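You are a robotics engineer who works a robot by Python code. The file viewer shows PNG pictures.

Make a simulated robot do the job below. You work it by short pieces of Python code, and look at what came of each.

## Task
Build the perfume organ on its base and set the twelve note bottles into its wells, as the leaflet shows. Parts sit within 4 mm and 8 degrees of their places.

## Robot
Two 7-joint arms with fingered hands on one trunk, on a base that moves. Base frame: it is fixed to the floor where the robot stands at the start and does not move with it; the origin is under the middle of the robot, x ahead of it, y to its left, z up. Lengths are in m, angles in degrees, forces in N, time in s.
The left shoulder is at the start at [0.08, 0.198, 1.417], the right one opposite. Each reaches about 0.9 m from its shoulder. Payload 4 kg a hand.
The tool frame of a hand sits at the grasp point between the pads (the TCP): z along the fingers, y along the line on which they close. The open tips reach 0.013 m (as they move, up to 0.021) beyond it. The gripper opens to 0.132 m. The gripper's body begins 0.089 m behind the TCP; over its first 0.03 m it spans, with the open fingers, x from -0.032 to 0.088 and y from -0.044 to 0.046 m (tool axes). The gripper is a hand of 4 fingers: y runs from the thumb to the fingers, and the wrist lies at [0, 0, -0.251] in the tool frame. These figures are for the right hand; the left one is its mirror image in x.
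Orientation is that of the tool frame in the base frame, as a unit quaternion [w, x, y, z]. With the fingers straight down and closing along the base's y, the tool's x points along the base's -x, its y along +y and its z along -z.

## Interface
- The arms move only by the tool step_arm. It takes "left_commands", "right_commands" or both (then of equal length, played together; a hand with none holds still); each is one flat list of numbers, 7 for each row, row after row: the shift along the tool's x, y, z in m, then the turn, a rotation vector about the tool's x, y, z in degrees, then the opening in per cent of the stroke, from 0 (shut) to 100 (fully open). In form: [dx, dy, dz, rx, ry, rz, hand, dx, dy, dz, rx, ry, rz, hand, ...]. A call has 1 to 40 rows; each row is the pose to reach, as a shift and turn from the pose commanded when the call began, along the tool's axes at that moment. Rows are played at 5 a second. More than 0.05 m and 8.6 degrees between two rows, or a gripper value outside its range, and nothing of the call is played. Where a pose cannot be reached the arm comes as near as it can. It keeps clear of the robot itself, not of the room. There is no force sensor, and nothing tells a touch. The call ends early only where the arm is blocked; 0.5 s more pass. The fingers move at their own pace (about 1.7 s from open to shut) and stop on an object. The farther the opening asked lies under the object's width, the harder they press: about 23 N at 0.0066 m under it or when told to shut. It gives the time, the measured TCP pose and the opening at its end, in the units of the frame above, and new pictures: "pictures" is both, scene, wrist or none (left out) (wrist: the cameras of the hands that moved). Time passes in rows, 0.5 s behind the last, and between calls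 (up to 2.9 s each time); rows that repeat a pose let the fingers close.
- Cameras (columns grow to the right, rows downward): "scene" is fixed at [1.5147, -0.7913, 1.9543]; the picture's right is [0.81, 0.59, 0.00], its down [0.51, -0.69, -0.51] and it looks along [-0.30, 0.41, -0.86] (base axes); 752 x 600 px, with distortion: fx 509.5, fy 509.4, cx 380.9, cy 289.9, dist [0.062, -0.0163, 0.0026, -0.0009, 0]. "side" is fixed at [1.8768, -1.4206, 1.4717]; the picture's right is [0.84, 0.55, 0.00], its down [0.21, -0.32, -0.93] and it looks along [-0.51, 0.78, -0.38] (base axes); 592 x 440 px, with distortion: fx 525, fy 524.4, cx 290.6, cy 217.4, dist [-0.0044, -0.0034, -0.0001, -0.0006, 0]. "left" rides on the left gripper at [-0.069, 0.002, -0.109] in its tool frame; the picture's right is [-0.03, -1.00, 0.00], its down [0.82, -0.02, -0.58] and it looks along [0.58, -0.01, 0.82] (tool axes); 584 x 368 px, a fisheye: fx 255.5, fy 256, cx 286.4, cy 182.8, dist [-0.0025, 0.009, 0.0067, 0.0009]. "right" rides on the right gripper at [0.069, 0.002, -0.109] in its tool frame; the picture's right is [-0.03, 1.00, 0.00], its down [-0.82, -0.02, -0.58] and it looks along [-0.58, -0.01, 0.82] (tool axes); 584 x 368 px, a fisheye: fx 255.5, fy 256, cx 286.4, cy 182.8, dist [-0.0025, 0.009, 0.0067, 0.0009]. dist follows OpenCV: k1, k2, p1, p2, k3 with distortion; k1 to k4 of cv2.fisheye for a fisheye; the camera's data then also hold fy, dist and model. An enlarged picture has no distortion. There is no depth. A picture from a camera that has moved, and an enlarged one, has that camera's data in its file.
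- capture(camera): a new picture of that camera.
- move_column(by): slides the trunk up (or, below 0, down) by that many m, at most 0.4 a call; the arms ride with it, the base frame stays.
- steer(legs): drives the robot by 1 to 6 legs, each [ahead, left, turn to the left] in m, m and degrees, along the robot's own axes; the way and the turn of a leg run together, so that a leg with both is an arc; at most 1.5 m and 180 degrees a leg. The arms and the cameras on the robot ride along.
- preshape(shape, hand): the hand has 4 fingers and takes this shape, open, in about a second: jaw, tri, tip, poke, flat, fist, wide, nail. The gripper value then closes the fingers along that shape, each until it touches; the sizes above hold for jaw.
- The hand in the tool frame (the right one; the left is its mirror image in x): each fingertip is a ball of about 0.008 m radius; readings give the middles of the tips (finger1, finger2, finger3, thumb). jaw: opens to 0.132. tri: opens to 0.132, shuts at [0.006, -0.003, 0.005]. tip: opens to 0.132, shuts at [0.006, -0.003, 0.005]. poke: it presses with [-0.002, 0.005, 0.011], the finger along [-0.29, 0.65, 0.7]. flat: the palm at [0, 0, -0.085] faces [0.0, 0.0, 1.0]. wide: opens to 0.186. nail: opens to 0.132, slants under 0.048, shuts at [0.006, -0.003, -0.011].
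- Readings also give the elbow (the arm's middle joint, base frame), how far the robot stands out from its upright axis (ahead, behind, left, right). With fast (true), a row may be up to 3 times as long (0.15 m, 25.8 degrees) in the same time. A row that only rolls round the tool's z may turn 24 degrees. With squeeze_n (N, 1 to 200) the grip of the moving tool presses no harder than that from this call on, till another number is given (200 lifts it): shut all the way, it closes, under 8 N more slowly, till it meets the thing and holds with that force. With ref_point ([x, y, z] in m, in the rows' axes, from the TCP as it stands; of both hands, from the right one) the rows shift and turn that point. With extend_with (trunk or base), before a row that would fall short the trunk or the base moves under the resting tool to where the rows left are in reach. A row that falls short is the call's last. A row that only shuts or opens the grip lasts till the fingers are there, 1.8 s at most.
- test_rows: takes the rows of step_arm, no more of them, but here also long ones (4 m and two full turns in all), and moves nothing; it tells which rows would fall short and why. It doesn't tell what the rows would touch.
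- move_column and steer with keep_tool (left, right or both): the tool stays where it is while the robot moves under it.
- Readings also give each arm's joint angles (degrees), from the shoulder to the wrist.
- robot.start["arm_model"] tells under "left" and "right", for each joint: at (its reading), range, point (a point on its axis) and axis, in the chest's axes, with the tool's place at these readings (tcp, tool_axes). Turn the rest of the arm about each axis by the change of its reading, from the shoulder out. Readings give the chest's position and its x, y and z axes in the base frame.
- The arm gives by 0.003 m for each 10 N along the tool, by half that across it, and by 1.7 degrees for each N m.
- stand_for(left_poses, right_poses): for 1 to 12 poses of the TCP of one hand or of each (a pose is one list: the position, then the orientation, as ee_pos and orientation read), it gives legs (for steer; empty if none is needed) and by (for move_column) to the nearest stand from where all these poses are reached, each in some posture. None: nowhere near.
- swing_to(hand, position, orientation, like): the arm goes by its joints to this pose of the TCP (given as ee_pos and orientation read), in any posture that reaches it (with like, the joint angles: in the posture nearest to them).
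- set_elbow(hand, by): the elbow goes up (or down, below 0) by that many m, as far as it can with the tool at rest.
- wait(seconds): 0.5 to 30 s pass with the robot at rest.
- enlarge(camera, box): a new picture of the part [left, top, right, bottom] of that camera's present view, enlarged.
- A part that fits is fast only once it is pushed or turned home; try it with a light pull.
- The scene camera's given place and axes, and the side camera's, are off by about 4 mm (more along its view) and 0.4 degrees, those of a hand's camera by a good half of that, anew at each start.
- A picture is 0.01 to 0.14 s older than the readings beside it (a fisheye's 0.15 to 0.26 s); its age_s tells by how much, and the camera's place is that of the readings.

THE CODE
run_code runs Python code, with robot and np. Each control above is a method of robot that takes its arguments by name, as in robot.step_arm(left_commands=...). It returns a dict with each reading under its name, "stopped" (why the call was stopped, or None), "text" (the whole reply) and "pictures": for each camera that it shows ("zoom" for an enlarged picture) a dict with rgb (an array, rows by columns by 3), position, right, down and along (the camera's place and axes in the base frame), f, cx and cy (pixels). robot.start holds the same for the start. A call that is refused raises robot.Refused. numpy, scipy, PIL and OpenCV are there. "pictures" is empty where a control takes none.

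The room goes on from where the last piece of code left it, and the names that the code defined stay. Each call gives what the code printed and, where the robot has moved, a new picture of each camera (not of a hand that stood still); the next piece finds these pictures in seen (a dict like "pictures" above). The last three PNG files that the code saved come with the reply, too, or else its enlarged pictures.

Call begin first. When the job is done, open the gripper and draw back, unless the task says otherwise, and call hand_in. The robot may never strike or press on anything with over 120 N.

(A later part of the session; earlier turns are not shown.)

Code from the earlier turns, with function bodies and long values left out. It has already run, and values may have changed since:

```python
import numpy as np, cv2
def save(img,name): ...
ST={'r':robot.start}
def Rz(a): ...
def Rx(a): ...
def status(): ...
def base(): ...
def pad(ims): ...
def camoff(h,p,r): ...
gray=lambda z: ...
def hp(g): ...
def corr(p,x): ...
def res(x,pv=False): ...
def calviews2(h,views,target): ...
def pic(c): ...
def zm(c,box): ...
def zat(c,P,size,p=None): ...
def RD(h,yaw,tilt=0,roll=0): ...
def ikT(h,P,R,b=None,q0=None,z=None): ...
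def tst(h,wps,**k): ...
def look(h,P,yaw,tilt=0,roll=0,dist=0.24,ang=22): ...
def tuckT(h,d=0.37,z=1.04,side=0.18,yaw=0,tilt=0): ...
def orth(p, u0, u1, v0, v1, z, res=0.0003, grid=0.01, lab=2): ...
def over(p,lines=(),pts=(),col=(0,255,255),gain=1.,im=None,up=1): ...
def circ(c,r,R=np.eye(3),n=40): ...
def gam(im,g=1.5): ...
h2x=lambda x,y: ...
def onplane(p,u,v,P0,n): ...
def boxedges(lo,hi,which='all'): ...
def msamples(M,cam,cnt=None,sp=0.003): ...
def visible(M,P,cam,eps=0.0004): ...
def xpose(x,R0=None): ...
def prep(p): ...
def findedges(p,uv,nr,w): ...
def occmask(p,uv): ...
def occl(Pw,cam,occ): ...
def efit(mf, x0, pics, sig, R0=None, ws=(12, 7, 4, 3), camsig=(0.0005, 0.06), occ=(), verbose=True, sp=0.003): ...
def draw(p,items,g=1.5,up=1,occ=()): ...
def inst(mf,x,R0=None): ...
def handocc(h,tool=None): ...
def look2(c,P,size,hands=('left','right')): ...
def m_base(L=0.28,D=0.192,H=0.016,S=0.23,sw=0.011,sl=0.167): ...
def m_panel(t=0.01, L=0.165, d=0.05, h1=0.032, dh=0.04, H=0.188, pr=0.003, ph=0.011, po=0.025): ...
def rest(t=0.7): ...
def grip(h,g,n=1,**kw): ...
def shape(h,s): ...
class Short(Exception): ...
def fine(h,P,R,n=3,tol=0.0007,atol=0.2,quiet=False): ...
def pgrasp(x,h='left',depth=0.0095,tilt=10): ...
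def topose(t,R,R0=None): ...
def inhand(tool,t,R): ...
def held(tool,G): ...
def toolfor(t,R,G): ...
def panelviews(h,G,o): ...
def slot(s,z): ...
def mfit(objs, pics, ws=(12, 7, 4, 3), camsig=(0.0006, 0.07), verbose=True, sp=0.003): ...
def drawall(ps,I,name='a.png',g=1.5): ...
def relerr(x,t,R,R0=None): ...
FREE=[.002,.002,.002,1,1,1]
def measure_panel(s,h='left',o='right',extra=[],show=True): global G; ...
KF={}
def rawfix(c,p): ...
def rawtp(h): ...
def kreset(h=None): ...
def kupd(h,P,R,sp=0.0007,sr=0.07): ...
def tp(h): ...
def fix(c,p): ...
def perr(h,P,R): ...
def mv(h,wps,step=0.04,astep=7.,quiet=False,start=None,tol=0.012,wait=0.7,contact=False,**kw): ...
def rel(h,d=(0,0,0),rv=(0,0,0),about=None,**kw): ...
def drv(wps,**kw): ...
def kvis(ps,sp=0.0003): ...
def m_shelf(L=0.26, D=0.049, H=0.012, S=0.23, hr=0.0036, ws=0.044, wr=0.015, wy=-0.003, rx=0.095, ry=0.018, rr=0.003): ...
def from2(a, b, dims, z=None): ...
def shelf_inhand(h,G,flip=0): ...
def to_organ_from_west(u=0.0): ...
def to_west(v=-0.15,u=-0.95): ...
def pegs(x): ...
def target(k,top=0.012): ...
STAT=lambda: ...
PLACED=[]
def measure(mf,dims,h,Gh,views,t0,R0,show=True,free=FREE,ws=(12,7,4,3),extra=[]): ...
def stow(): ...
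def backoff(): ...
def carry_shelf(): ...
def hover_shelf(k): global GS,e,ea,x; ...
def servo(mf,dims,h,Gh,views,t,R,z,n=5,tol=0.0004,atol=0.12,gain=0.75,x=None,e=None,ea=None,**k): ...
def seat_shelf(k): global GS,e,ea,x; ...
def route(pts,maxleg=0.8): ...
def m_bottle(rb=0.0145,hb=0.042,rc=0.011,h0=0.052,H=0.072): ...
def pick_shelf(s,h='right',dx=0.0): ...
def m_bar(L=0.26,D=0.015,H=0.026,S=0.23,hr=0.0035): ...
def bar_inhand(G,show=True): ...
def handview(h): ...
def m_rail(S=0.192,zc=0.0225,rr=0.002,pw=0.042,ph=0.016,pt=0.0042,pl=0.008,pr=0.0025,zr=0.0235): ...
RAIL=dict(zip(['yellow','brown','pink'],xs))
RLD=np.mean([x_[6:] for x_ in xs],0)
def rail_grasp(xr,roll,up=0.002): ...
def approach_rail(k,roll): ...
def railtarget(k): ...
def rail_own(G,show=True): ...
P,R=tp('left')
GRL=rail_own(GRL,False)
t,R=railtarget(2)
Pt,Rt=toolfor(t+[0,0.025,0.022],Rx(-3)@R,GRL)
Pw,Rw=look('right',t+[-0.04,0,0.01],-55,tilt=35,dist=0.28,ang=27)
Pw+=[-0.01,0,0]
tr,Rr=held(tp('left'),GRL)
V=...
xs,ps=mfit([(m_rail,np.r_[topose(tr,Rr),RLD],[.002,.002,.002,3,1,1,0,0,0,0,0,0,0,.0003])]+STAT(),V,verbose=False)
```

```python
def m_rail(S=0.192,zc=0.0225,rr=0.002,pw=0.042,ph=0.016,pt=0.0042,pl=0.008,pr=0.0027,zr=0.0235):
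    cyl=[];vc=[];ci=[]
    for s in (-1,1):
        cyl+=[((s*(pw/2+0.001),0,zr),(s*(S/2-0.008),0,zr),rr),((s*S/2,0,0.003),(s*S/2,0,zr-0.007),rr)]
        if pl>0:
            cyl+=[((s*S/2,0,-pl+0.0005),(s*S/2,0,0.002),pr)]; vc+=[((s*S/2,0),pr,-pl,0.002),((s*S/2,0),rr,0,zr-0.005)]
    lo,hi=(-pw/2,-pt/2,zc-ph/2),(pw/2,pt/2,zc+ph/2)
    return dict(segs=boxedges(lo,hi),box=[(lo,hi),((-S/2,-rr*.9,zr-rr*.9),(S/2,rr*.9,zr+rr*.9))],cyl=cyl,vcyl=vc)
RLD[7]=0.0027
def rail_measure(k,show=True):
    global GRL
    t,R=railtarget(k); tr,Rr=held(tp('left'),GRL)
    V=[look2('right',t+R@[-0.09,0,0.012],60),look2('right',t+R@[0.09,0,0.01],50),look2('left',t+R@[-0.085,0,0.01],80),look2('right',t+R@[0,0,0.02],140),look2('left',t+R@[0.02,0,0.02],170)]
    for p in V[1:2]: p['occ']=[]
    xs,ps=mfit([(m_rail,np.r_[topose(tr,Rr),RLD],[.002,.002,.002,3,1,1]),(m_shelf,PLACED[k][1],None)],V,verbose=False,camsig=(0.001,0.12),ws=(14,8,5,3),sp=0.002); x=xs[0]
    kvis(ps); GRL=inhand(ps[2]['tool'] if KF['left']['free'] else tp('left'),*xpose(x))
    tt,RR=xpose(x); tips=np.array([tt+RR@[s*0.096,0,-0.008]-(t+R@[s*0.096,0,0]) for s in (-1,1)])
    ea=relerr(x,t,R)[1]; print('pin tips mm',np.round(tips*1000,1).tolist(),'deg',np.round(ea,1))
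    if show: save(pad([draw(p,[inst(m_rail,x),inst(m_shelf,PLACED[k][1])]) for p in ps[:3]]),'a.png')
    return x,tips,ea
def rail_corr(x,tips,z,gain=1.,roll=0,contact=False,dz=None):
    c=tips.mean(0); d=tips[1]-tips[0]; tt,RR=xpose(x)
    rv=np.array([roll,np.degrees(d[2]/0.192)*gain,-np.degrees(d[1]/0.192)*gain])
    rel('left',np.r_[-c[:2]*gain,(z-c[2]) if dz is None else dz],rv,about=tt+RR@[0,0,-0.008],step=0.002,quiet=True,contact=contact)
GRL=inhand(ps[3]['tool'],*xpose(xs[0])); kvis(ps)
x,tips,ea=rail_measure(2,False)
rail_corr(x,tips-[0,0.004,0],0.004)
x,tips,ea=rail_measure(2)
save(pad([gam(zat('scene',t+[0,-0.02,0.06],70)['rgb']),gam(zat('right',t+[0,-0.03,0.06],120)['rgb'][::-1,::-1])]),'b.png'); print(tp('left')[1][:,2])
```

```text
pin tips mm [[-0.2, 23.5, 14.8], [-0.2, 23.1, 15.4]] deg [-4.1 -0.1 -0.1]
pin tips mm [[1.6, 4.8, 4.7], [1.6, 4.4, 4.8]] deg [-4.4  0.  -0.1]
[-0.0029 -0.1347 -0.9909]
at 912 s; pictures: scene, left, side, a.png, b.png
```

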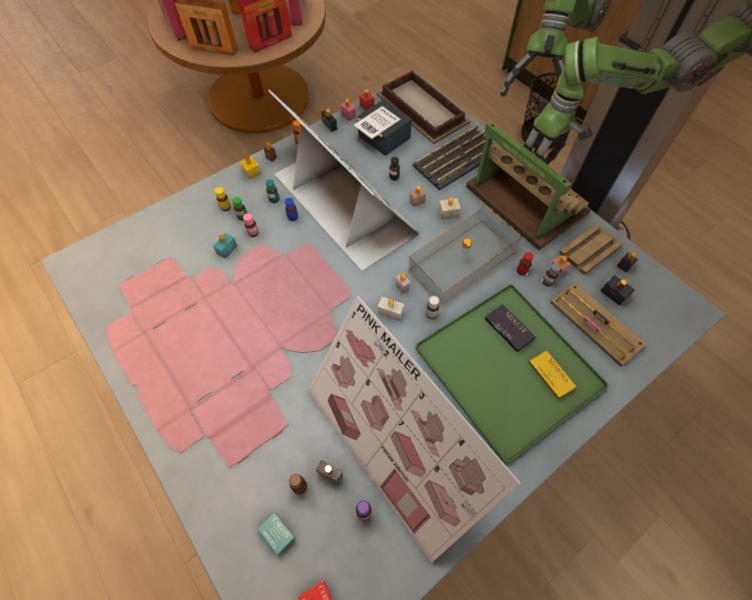

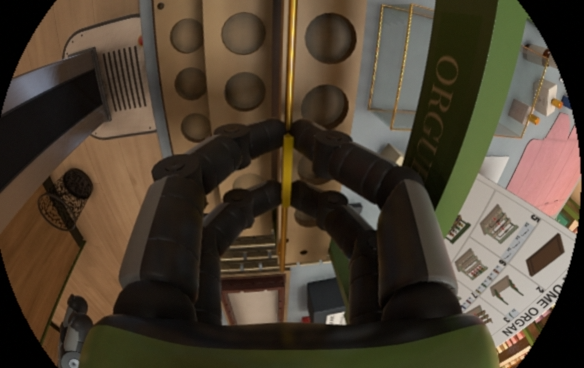

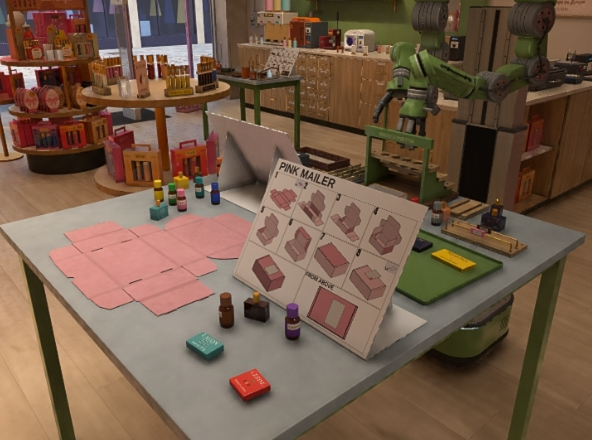

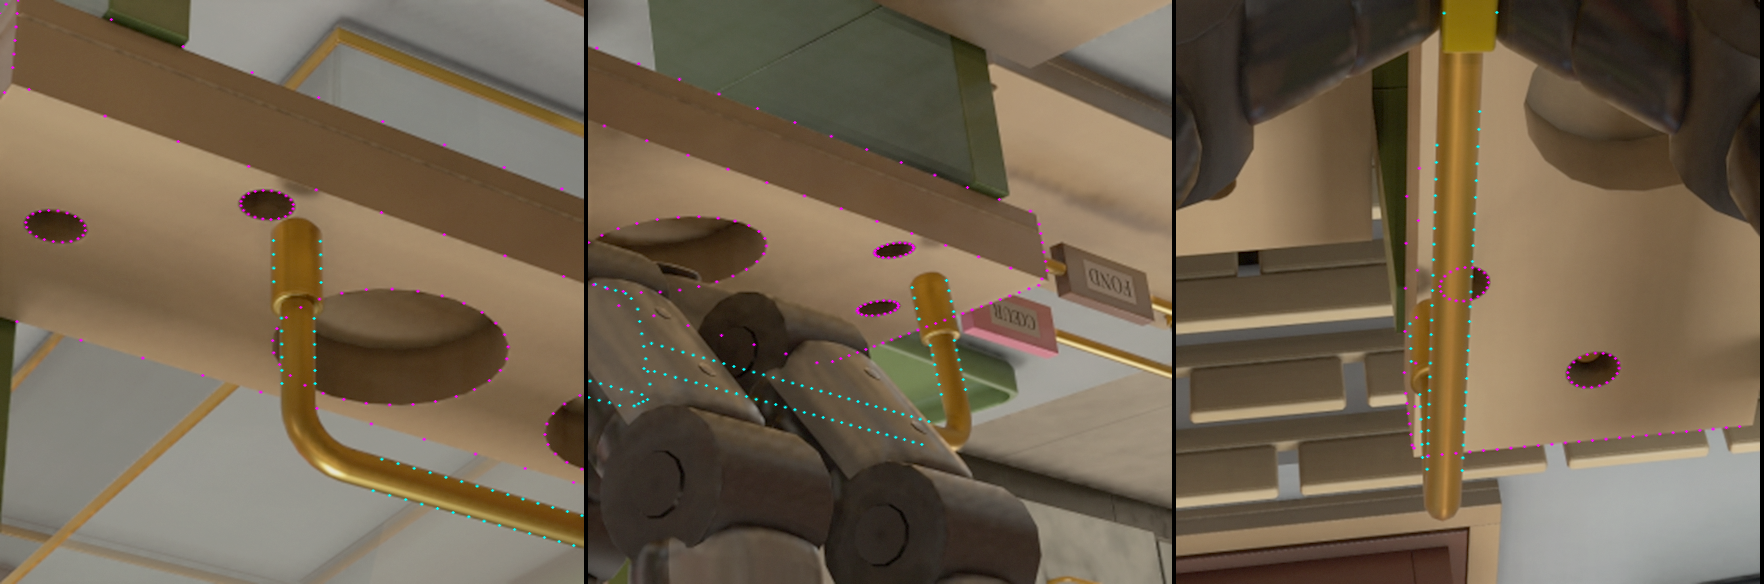

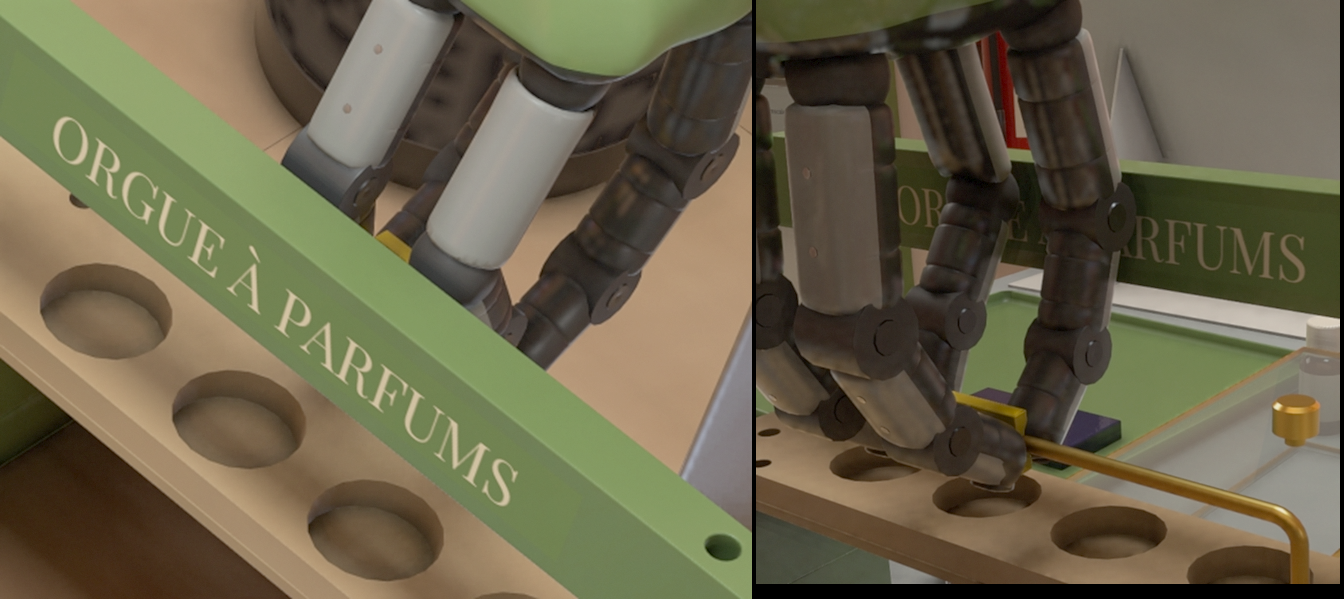

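```python
z=zat('right',t+[0,-0.03,0.06],120); P,R=tp('left')
for name,(u,v),xx in [('PIP back',(359,215),0.028),('DIP back',(336,357),0.027),('PIP front',(134,348),0.028),('DIP front',(202,449),0.027)]:
    Q=onplane(z,583-u,583-v,P+R@[xx,0,0],R[:,0]); print(name,R.T@(Q-P),Q, 'bar frame',(Q-PLACED[3][1][:3])@Rz(PLACED[3][1][5]))
save(gam(z['rgb'][::-1,::-1]),'a.png')
```

```text
PIP back [ 0.028  -0.0353 -0.0417] [0.0245 0.4497 1.0785] bar frame [-0.0267  0.0282 -0.0064]
DIP back [ 0.027  -0.0211 -0.0097] [0.0256 0.4594 1.0449] bar frame [-0.0257  0.0379 -0.04  ]
PIP front [ 0.028   0.0405 -0.0388] [0.0256 0.5243 1.0653] bar frame [-0.0267  0.1028 -0.0195]
DIP front [ 0.027   0.0272 -0.0088] [0.0263 0.5072 1.0375] bar frame [-0.0257  0.0857 -0.0474]
at 912 s; pictures: a.png
```

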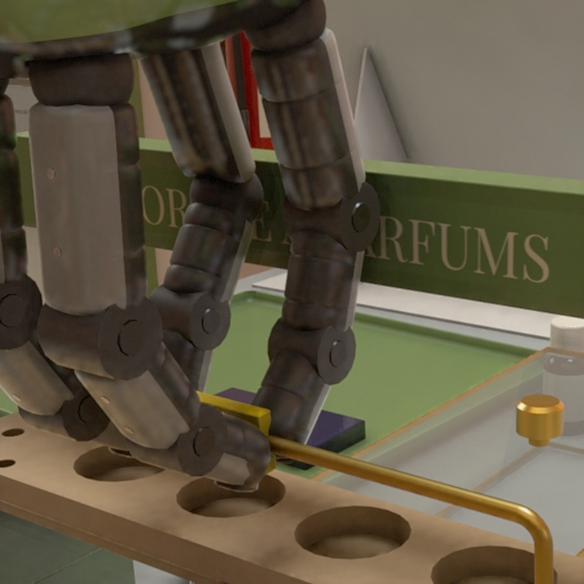

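```python
def rail_measure(k,show=True):
    global GRL
    t,R=railtarget(k); tr,Rr=held(tp('left'),GRL)
    V=[look2('right',t+R@[-0.085,0,0.012],66),look2('right',t+R@[0.09,0,0.01],50),look2('left',t+R@[-0.085,0,0.01],80),look2('right',t+R@[0,0,0.02],140),look2('left',t+R@[0.02,0,0.02],170)]
    xs,ps=mfit([(m_rail,np.r_[topose(tr,Rr),RLD],[.002,.002,.002,3,1,1]),(m_shelf,PLACED[k][1],None)],V,verbose=False,camsig=(0.001,0.12),ws=(14,8,5,3),sp=0.002); x=xs[0]
    kvis(ps); GRL=inhand(ps[2]['tool'] if KF['left']['free'] else tp('left'),*xpose(x))
    tt,RR=xpose(x); tips=np.array([tt+RR@[s*0.096,0,-0.008]-(t+R@[s*0.096,0,0]) for s in (-1,1)])
    ea=relerr(x,t,R)[1]; print('pin tips mm',np.round(tips*1000,1).tolist(),'deg',np.round(ea,1))
    if show: save(pad([draw(p,[inst(m_rail,x),inst(m_shelf,PLACED[k][1])]) for p in ps[:3]]),'a.png')
    return x,tips,ea
x,tips,ea=rail_measure(2,False)
rail_corr(x,tips,0.002,roll=1.2)
for i in range(6):
    x,tips,ea=rail_measure(2)
    if np.linalg.norm(tips[:,:2],axis=1).max()<0.00045: break
    rail_corr(x,tips,0.0015,gain=0.6)
```

```text
pin tips mm [[1.6, 4.7, 4.7], [1.6, 4.4, 5.0]] deg [-4.4  0.  -0.1]
pin tips mm [[-1.0, 0.3, 1.9], [-1.0, 0.2, 1.4]] deg [-2.9  0.2 -0. ]
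pin tips mm [[-1.0, 0.3, 1.9], [-1.0, 0.2, 1.2]] deg [-2.9  0.3 -0. ]
pin tips mm [[0.0, 0.7, 1.1], [0.0, 0.5, 0.8]] deg [-2.9  0.2 -0.1]
pin tips mm [[-0.3, 0.2, 2.5], [-0.3, -0.8, 1.6]] deg [-2.7  0.3 -0.3]
pin tips mm [[-0.4, -0.6, 1.1], [-0.4, 0.0, 1.5]] deg [-2.8 -0.1  0.2]
pin tips mm [[-0.2, -0.8, 1.3], [-0.2, -0.2, 1.7]] deg [-2.9 -0.1  0.2]
at 920 s; pictures: scene, left, side, a.png
```

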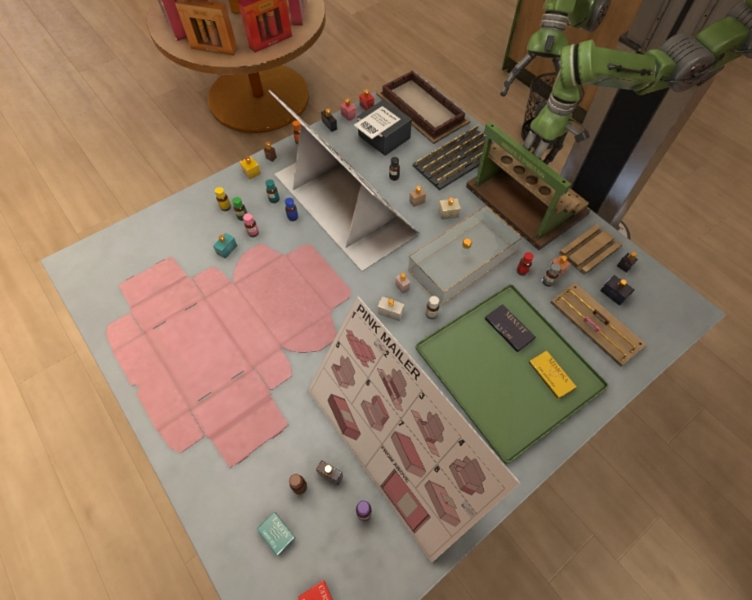

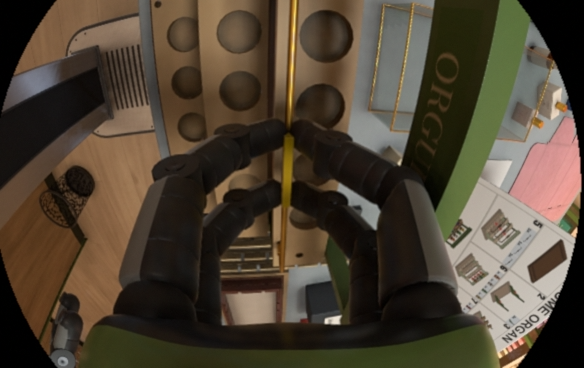

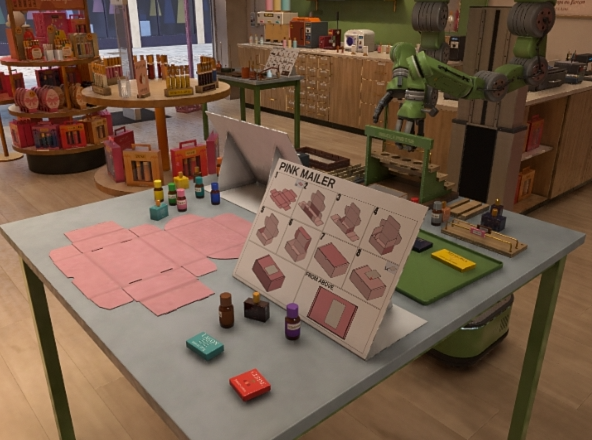

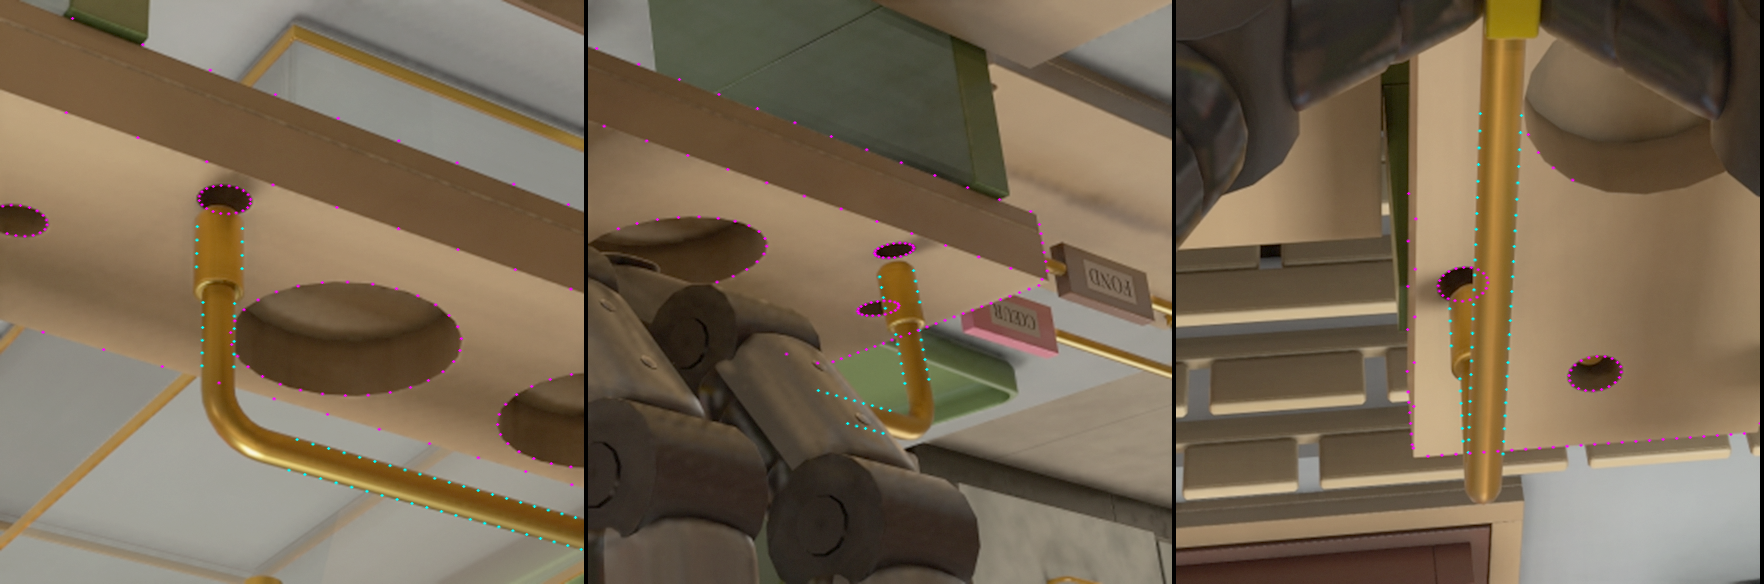

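```python
x,tips,ea=rail_measure(2,False)
rail_corr(x,tips,0,gain=0.3,dz=-0.0035-tips[:,2].mean(),contact=True)
x,tips,ea=rail_measure(2)
```

```text
pin tips mm [[0.3, 0.4, 1.2], [0.3, 0.2, 1.8]] deg [-3.  -0.1 -0.1]
pin tips mm [[0.1, -0.3, -3.9], [0.1, -0.2, -3.6]] deg [-2.9 -0.1  0. ]
at 922 s; pictures: scene, left, side, a.png
```

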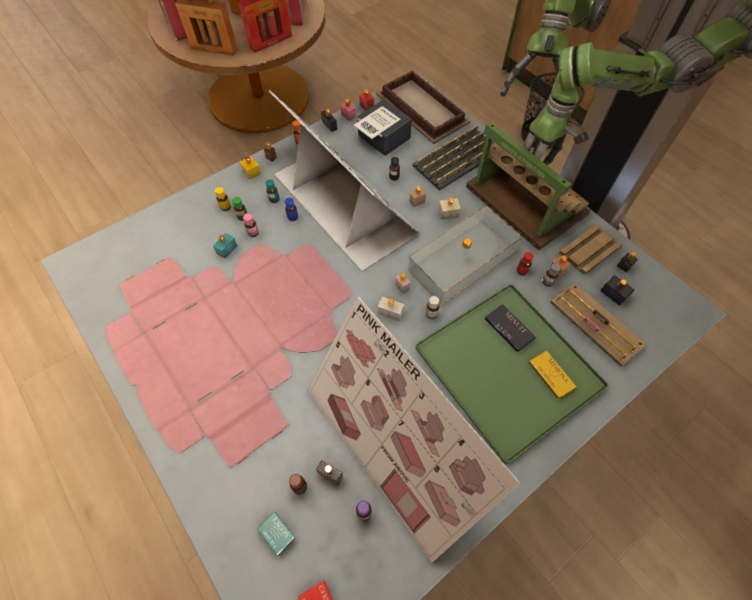

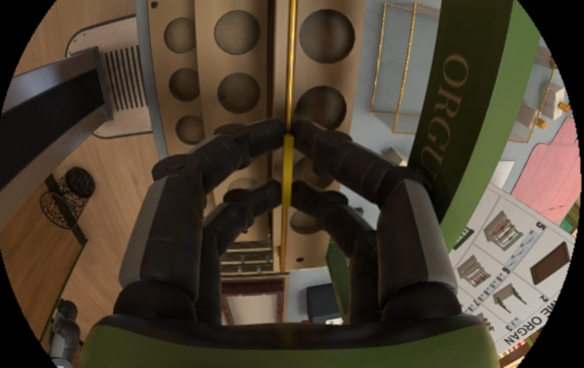

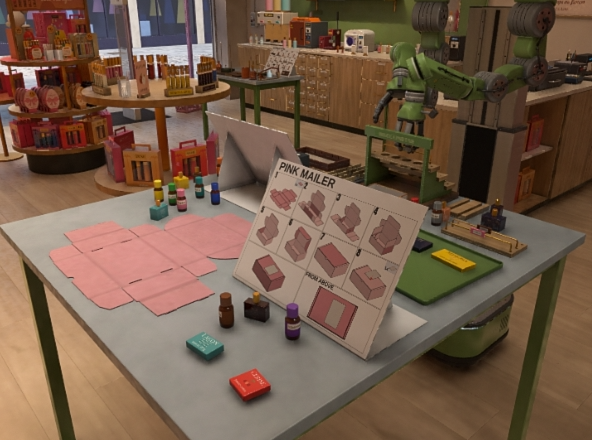

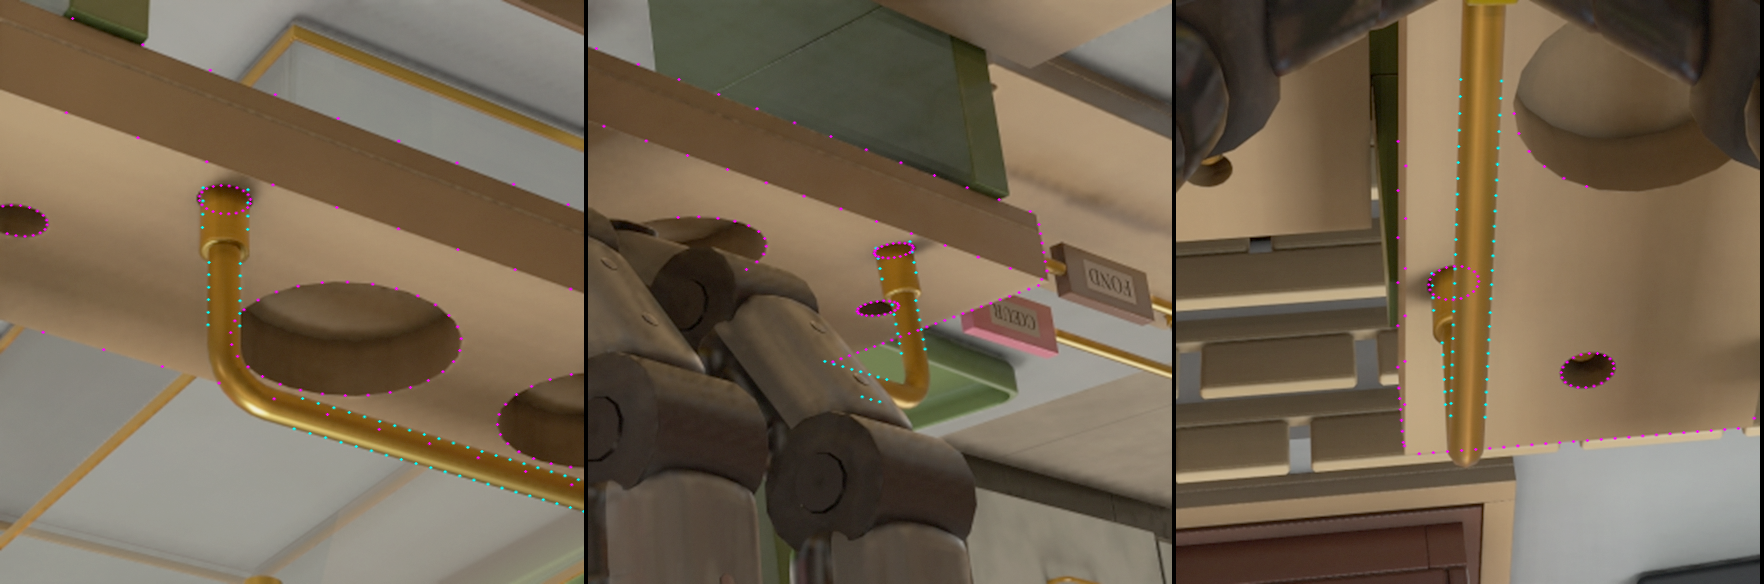

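```python
for dz in (0.004,0.002,0.002):
    rel('left',[0,0,-dz],step=0.002,contact=True,quiet=True)
    x,tips,ea=rail_measure(2)
```

```text
pin tips mm [[0.4, -0.1, -8.7], [0.4, -0.2, -7.6]] deg [-3.2 -0.3 -0. ]
pin tips mm [[0.4, -0.2, -10.7], [0.4, -0.1, -9.4]] deg [-2.8 -0.3  0. ]
pin tips mm [[0.4, -0.2, -11.9], [0.4, -0.1, -9.7]] deg [-2.8 -0.6  0. ]
at 926 s; pictures: scene, left, side, a.png
```

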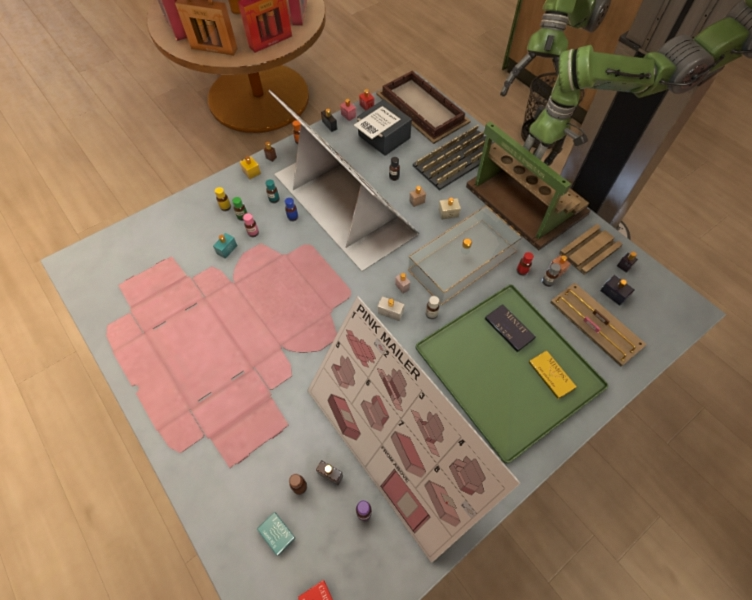

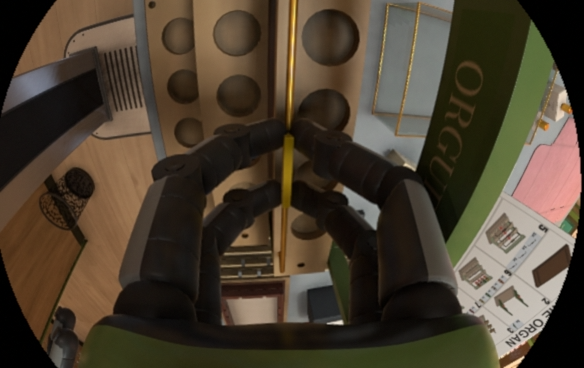

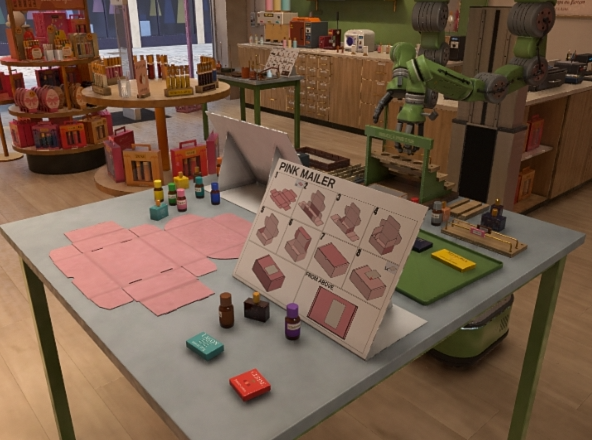

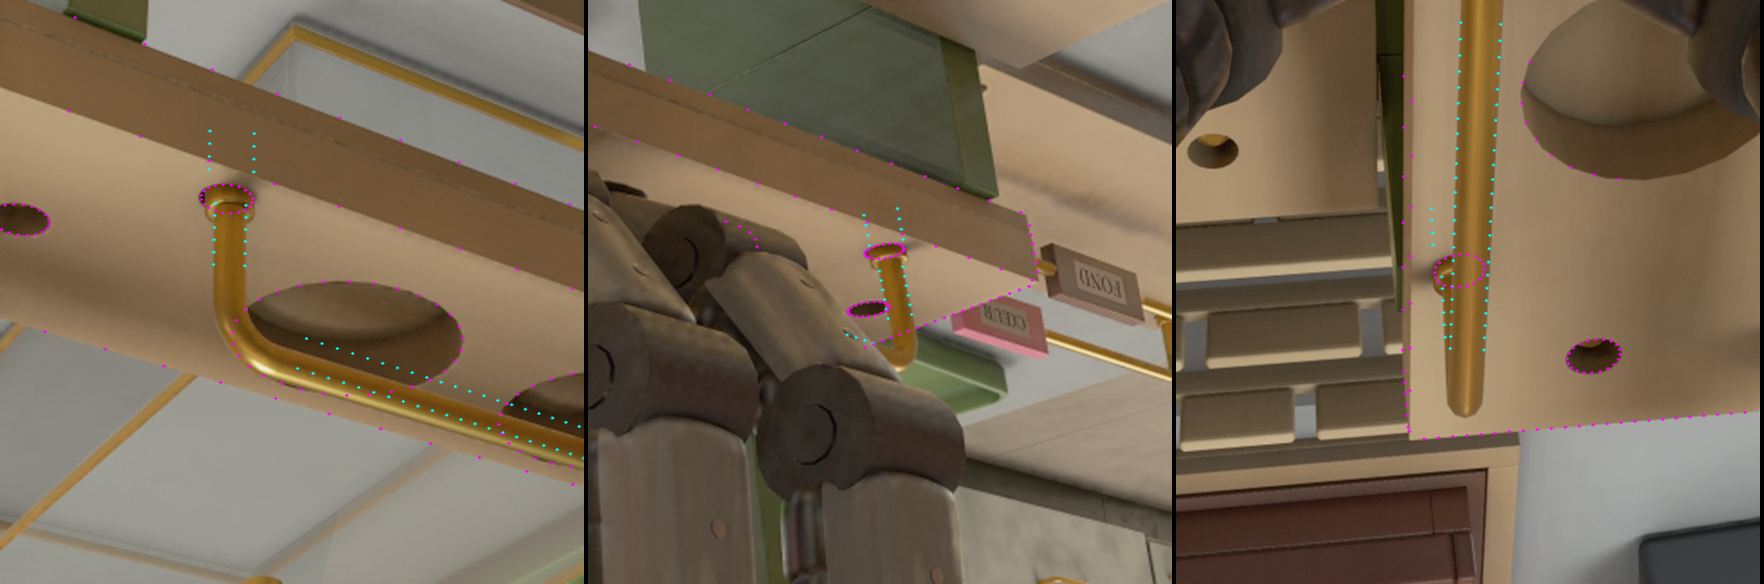

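```python
def rail_release(k,name):
    rel('left',[0,0.0005,0.002],step=0.002,contact=True,quiet=True)
    P,R=tp('left'); mv('left',[(P+[0,0.001,0],R,7)]*5,contact=True,quiet=True); print(ST['r']['left_grip_width']); kreset('left')
    P,R=tp('left'); mv('left',[(P+[0,0.001,0.008],R),(P+[0,0.003,0.018],R),(P+[0.02,0.03,0.035],R)],step=0.004,quiet=True)
    P,R=tp('left'); mv('left',[([0.2,0.6,1.06],R)],step=0.03,quiet=True)
    t,R=railtarget(k)
    V=[look2('right',t+R@[-0.085,0,0.012],66),look2('right',t+R@[0.085,0,0.01],50),look2('right',t+R@[0,0,0.02],80)]
    xs,ps=mfit([(m_rail,np.r_[topose(t,R),RLD],[.0005,.0005,.002,3,.5,.3]),(m_shelf,PLACED[k][1],None)],V,verbose=False,camsig=(0.001,0.12),ws=(8,5,3),sp=0.002)
    print(relerr(xs[0],t,R)); save(pad([draw(p,[inst(m_rail,xs[0])]) for p in ps]),'a.png'); return xs[0]
RP={}
RP['yellow']=rail_release(2,'yellow')
```

```text
0.0098
(array([-0.0001,  0.0002,  0.001 ]), array([ 0.1124, -0.4556, -0.0466]))
at 937 s; pictures: scene, left, side, a.png
```

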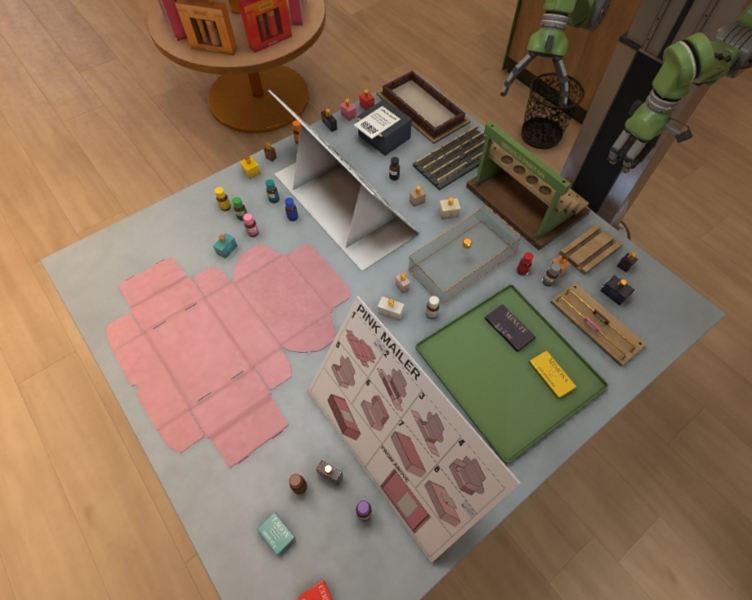

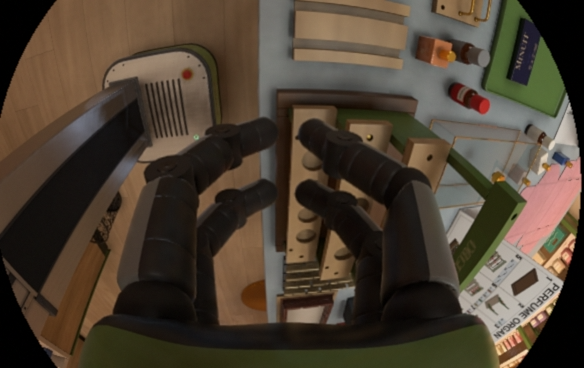

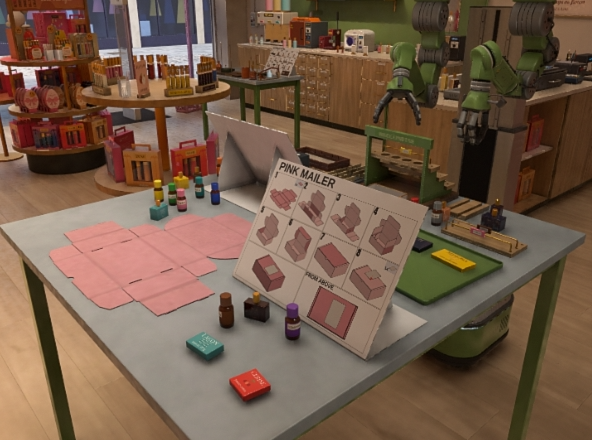

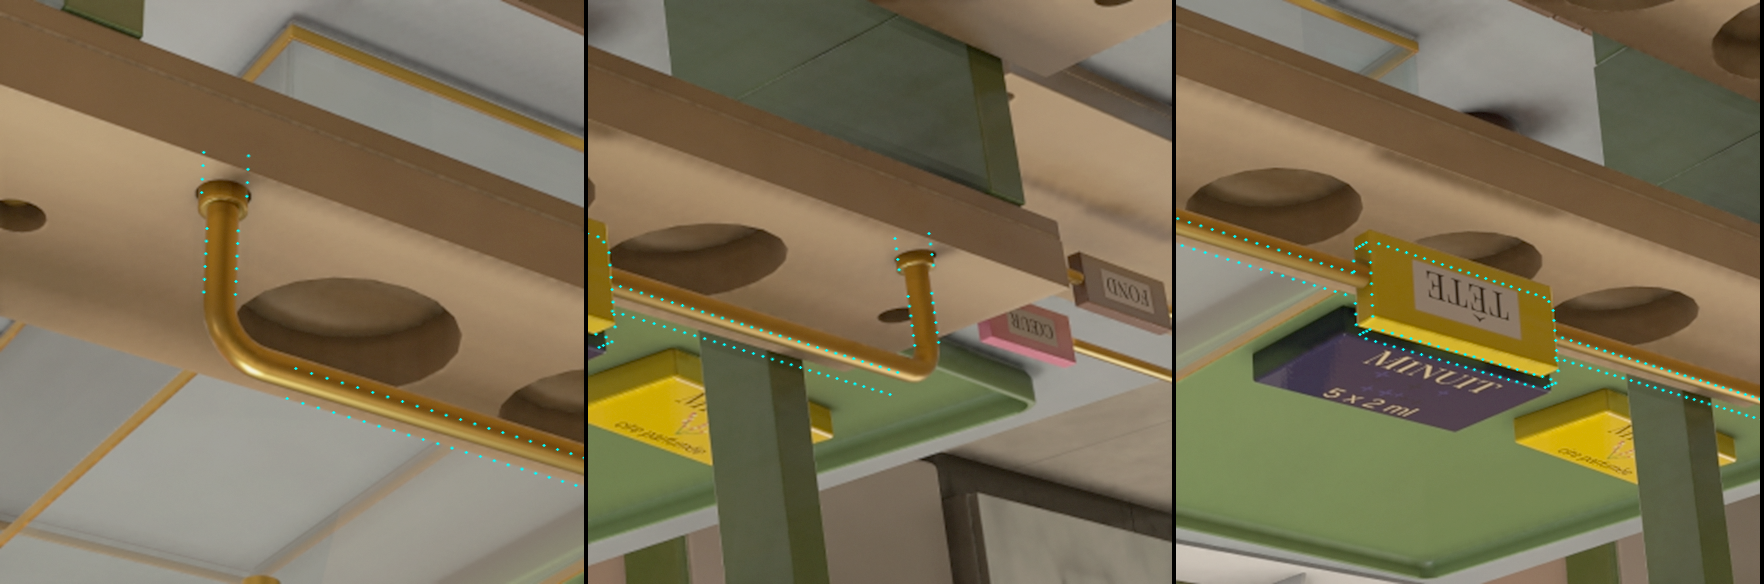

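```python
import inspect, time
status()
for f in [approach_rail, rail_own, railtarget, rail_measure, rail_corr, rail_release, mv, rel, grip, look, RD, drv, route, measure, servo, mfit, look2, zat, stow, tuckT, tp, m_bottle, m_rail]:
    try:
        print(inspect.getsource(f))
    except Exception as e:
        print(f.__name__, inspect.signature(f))
print(RAIL, RLD, RP)
print(FREE)
```

```text
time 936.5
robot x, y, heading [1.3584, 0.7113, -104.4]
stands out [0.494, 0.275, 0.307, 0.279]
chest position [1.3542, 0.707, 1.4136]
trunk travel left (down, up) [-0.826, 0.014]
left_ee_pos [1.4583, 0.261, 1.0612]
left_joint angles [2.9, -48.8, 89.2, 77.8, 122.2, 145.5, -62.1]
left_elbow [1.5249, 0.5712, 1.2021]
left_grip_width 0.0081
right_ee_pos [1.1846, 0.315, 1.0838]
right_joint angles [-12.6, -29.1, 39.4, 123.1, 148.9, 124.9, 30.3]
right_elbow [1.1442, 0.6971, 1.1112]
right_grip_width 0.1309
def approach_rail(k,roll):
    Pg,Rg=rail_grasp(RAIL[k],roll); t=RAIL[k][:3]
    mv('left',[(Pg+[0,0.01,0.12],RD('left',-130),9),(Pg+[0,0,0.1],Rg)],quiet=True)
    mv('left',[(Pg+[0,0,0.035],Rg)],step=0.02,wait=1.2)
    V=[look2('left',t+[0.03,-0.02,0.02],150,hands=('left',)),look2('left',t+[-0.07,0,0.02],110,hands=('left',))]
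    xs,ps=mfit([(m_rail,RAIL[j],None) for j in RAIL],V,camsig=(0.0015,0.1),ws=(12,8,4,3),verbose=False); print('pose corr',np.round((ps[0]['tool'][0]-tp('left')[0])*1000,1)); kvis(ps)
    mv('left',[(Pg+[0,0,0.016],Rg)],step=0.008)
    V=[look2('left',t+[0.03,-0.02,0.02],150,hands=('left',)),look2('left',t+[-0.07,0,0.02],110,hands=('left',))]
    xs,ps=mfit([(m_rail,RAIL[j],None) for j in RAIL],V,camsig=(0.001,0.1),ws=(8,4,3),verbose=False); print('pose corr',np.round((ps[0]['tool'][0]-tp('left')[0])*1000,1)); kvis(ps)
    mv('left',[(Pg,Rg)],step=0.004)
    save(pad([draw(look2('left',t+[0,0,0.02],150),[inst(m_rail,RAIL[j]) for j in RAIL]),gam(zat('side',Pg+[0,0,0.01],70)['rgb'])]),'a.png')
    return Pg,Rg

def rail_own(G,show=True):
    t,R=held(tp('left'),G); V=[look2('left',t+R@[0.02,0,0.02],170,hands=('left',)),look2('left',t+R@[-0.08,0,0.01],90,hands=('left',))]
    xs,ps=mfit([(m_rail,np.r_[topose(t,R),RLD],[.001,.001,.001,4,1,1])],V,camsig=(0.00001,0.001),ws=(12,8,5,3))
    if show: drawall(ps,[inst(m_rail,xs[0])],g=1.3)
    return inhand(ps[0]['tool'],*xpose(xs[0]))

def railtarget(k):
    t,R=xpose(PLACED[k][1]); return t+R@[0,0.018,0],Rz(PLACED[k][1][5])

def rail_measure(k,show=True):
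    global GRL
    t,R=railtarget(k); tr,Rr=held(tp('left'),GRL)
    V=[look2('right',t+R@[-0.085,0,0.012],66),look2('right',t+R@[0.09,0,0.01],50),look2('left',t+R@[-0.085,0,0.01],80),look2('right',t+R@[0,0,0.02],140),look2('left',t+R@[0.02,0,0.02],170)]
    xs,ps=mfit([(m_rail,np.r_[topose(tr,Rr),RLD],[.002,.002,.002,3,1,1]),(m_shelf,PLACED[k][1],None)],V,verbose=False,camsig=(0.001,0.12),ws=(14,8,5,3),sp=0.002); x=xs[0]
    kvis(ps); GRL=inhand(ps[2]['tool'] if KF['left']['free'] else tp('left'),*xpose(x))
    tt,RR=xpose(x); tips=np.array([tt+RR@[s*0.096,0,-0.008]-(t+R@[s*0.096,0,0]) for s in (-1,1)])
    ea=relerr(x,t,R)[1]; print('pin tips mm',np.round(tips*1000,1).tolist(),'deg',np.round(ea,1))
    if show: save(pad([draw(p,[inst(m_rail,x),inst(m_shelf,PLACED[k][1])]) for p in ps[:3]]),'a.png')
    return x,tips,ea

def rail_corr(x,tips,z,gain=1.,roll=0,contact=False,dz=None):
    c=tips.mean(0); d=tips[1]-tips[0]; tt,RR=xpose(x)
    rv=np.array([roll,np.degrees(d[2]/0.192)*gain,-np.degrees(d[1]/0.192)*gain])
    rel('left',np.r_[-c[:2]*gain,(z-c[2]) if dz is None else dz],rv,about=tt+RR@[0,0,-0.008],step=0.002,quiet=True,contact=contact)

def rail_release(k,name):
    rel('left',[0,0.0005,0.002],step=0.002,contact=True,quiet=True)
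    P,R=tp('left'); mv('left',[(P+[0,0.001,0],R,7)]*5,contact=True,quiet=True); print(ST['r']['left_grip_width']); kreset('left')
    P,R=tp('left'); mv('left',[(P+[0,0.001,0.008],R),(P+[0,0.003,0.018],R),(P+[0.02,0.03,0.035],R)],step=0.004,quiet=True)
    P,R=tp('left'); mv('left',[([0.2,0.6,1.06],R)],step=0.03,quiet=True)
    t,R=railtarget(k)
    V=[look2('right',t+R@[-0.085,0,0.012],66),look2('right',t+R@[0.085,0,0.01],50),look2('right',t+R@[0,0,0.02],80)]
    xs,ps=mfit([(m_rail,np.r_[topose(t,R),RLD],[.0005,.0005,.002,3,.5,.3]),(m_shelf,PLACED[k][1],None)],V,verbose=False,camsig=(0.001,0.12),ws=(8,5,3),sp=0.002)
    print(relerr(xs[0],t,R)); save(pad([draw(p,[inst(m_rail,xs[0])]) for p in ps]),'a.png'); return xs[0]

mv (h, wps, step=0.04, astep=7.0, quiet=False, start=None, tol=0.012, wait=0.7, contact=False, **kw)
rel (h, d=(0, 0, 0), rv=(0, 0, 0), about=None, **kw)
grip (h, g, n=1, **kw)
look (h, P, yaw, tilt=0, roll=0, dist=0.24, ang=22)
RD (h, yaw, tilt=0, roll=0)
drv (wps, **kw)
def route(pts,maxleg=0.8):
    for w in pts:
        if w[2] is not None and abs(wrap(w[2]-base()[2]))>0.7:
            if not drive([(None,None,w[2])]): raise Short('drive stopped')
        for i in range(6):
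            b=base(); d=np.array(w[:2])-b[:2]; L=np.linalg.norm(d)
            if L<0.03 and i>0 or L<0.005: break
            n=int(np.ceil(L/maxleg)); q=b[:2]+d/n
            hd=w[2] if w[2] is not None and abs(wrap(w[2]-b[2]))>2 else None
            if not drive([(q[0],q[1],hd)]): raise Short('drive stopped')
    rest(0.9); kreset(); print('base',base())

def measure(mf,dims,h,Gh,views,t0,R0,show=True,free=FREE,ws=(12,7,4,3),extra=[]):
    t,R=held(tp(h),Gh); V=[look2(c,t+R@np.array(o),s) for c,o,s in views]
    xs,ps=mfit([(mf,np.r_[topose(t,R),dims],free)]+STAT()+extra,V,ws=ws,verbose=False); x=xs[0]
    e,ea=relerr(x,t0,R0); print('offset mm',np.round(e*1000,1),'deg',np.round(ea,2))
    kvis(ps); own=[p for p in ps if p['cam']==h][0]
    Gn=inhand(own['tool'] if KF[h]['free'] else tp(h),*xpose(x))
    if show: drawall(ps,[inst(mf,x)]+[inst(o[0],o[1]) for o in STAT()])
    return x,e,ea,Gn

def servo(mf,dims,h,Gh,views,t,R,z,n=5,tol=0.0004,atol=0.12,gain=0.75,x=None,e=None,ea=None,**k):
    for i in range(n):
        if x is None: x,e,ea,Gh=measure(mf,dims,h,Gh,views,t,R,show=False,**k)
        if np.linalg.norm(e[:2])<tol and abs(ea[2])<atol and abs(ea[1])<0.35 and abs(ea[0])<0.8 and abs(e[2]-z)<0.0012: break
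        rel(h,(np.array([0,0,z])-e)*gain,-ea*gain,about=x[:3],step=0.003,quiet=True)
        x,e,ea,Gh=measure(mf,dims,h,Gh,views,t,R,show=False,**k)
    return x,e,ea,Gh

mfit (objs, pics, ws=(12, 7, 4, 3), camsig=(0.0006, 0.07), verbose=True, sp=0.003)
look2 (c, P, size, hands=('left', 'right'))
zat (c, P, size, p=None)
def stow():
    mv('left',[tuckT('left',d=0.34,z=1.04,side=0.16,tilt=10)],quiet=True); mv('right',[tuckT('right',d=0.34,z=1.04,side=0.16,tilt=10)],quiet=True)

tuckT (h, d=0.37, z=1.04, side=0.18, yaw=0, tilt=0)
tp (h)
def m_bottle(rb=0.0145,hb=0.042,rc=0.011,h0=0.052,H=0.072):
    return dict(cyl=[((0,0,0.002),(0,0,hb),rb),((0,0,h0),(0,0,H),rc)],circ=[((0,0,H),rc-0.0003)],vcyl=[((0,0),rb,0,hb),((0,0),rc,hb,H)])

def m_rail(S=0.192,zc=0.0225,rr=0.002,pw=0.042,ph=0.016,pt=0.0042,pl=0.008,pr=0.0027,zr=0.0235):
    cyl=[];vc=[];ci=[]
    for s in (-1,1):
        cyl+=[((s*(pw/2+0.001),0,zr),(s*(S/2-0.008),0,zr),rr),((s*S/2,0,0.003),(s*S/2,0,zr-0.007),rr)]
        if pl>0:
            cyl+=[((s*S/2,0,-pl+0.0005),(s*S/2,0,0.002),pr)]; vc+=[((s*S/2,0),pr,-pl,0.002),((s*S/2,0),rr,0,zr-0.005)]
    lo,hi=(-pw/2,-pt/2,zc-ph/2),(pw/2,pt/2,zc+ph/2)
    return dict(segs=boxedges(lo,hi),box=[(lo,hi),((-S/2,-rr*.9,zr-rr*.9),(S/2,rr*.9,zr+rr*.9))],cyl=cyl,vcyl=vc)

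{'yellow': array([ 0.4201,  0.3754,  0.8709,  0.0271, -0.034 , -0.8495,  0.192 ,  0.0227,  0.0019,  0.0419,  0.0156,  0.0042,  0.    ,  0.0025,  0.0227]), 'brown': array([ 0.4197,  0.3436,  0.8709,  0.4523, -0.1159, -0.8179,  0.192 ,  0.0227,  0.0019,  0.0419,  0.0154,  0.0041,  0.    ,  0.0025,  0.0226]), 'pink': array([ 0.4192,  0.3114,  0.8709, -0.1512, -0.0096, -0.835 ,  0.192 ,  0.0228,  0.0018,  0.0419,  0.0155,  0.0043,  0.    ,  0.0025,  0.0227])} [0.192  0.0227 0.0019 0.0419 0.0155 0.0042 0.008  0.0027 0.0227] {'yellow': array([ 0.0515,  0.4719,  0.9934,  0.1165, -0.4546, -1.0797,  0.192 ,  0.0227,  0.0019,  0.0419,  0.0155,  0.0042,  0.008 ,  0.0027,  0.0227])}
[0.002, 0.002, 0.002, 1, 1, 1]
at 937 s; pictures: none, as the robot has not moved
```

```python
a=zat('scene',np.array([0.2,0.42,0.92]),260)['rgb']; b=zat('side',np.array([0.1,0.48,0.95]),130)['rgb']
save(pad([gam(a),gam(b)]),'a.png')
p=pic('right'); save(gam(p['rgb']),'b.png')
```

```text
at 937 s; pictures: a.png, b.png
```

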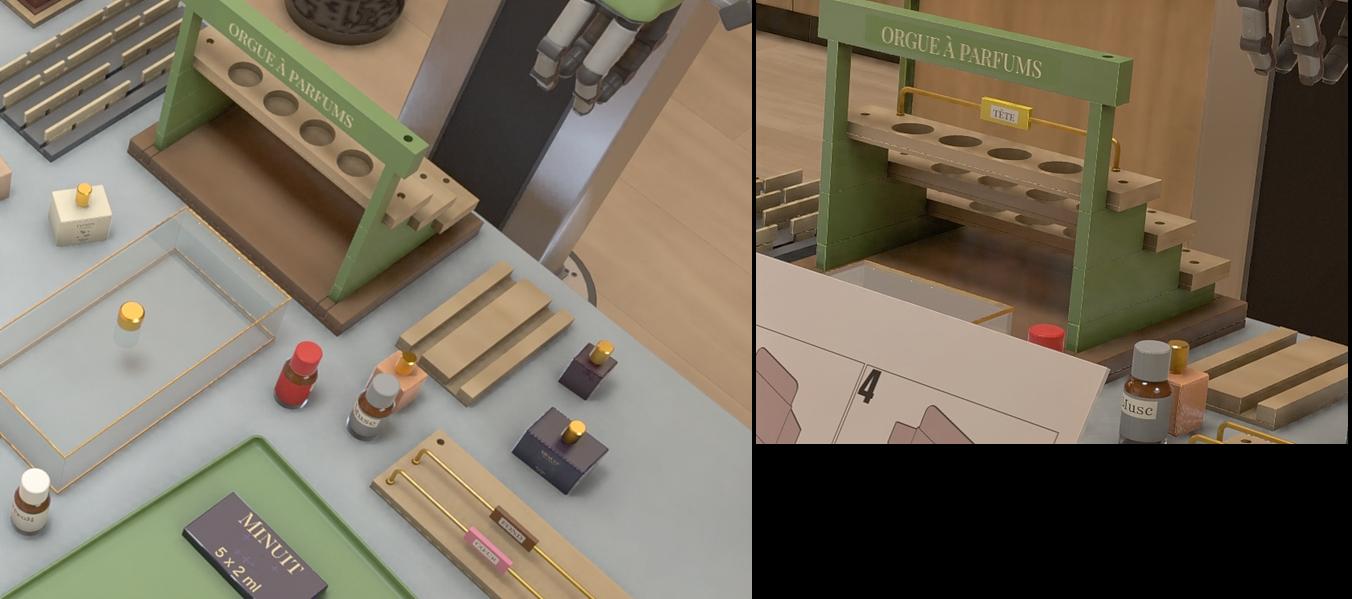

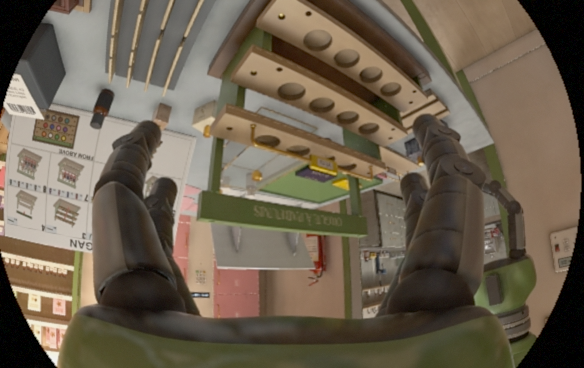

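```python
RAIL0=dict(RAIL); RAIL.pop('yellow')
drv([(0.28,0.97,-90)])
print(base(), tp('left')[0], tp('right')[0])
Pg,Rg=approach_rail('brown',3)
```

```text
[  0.2811   0.9654 -89.75  ] [0.4915 0.5598 1.0609] [0.2146 0.5408 1.0846]
left at [0.4203 0.3438 0.9367] err mm [0.6 0.  1.1] deg [ 0.2 -0.2 -0.1] w 0.0099 q [ -6.  23.  32.  42. 141. 115. -33.]
pose corr [-0.1 -0.4  0.7]
left at [0.4191 0.3437 0.9171] err mm [-0.5 -0.1  0.4] deg [0.  0.1 0.4] w 0.0099 q [ -6.  24.  29.  42. 144. 111. -30.]
pose corr [-1.  -0.2 -0. ]
left at [0.4204 0.3451 0.9001] err mm [ 0.7  1.3 -0.5] deg [ 0.   0.1 -0.1] w 0.0099 q [ -6.  24.  26.  41. 145. 108. -29.]
at 951 s; pictures: scene, right, left, side, a.png
```

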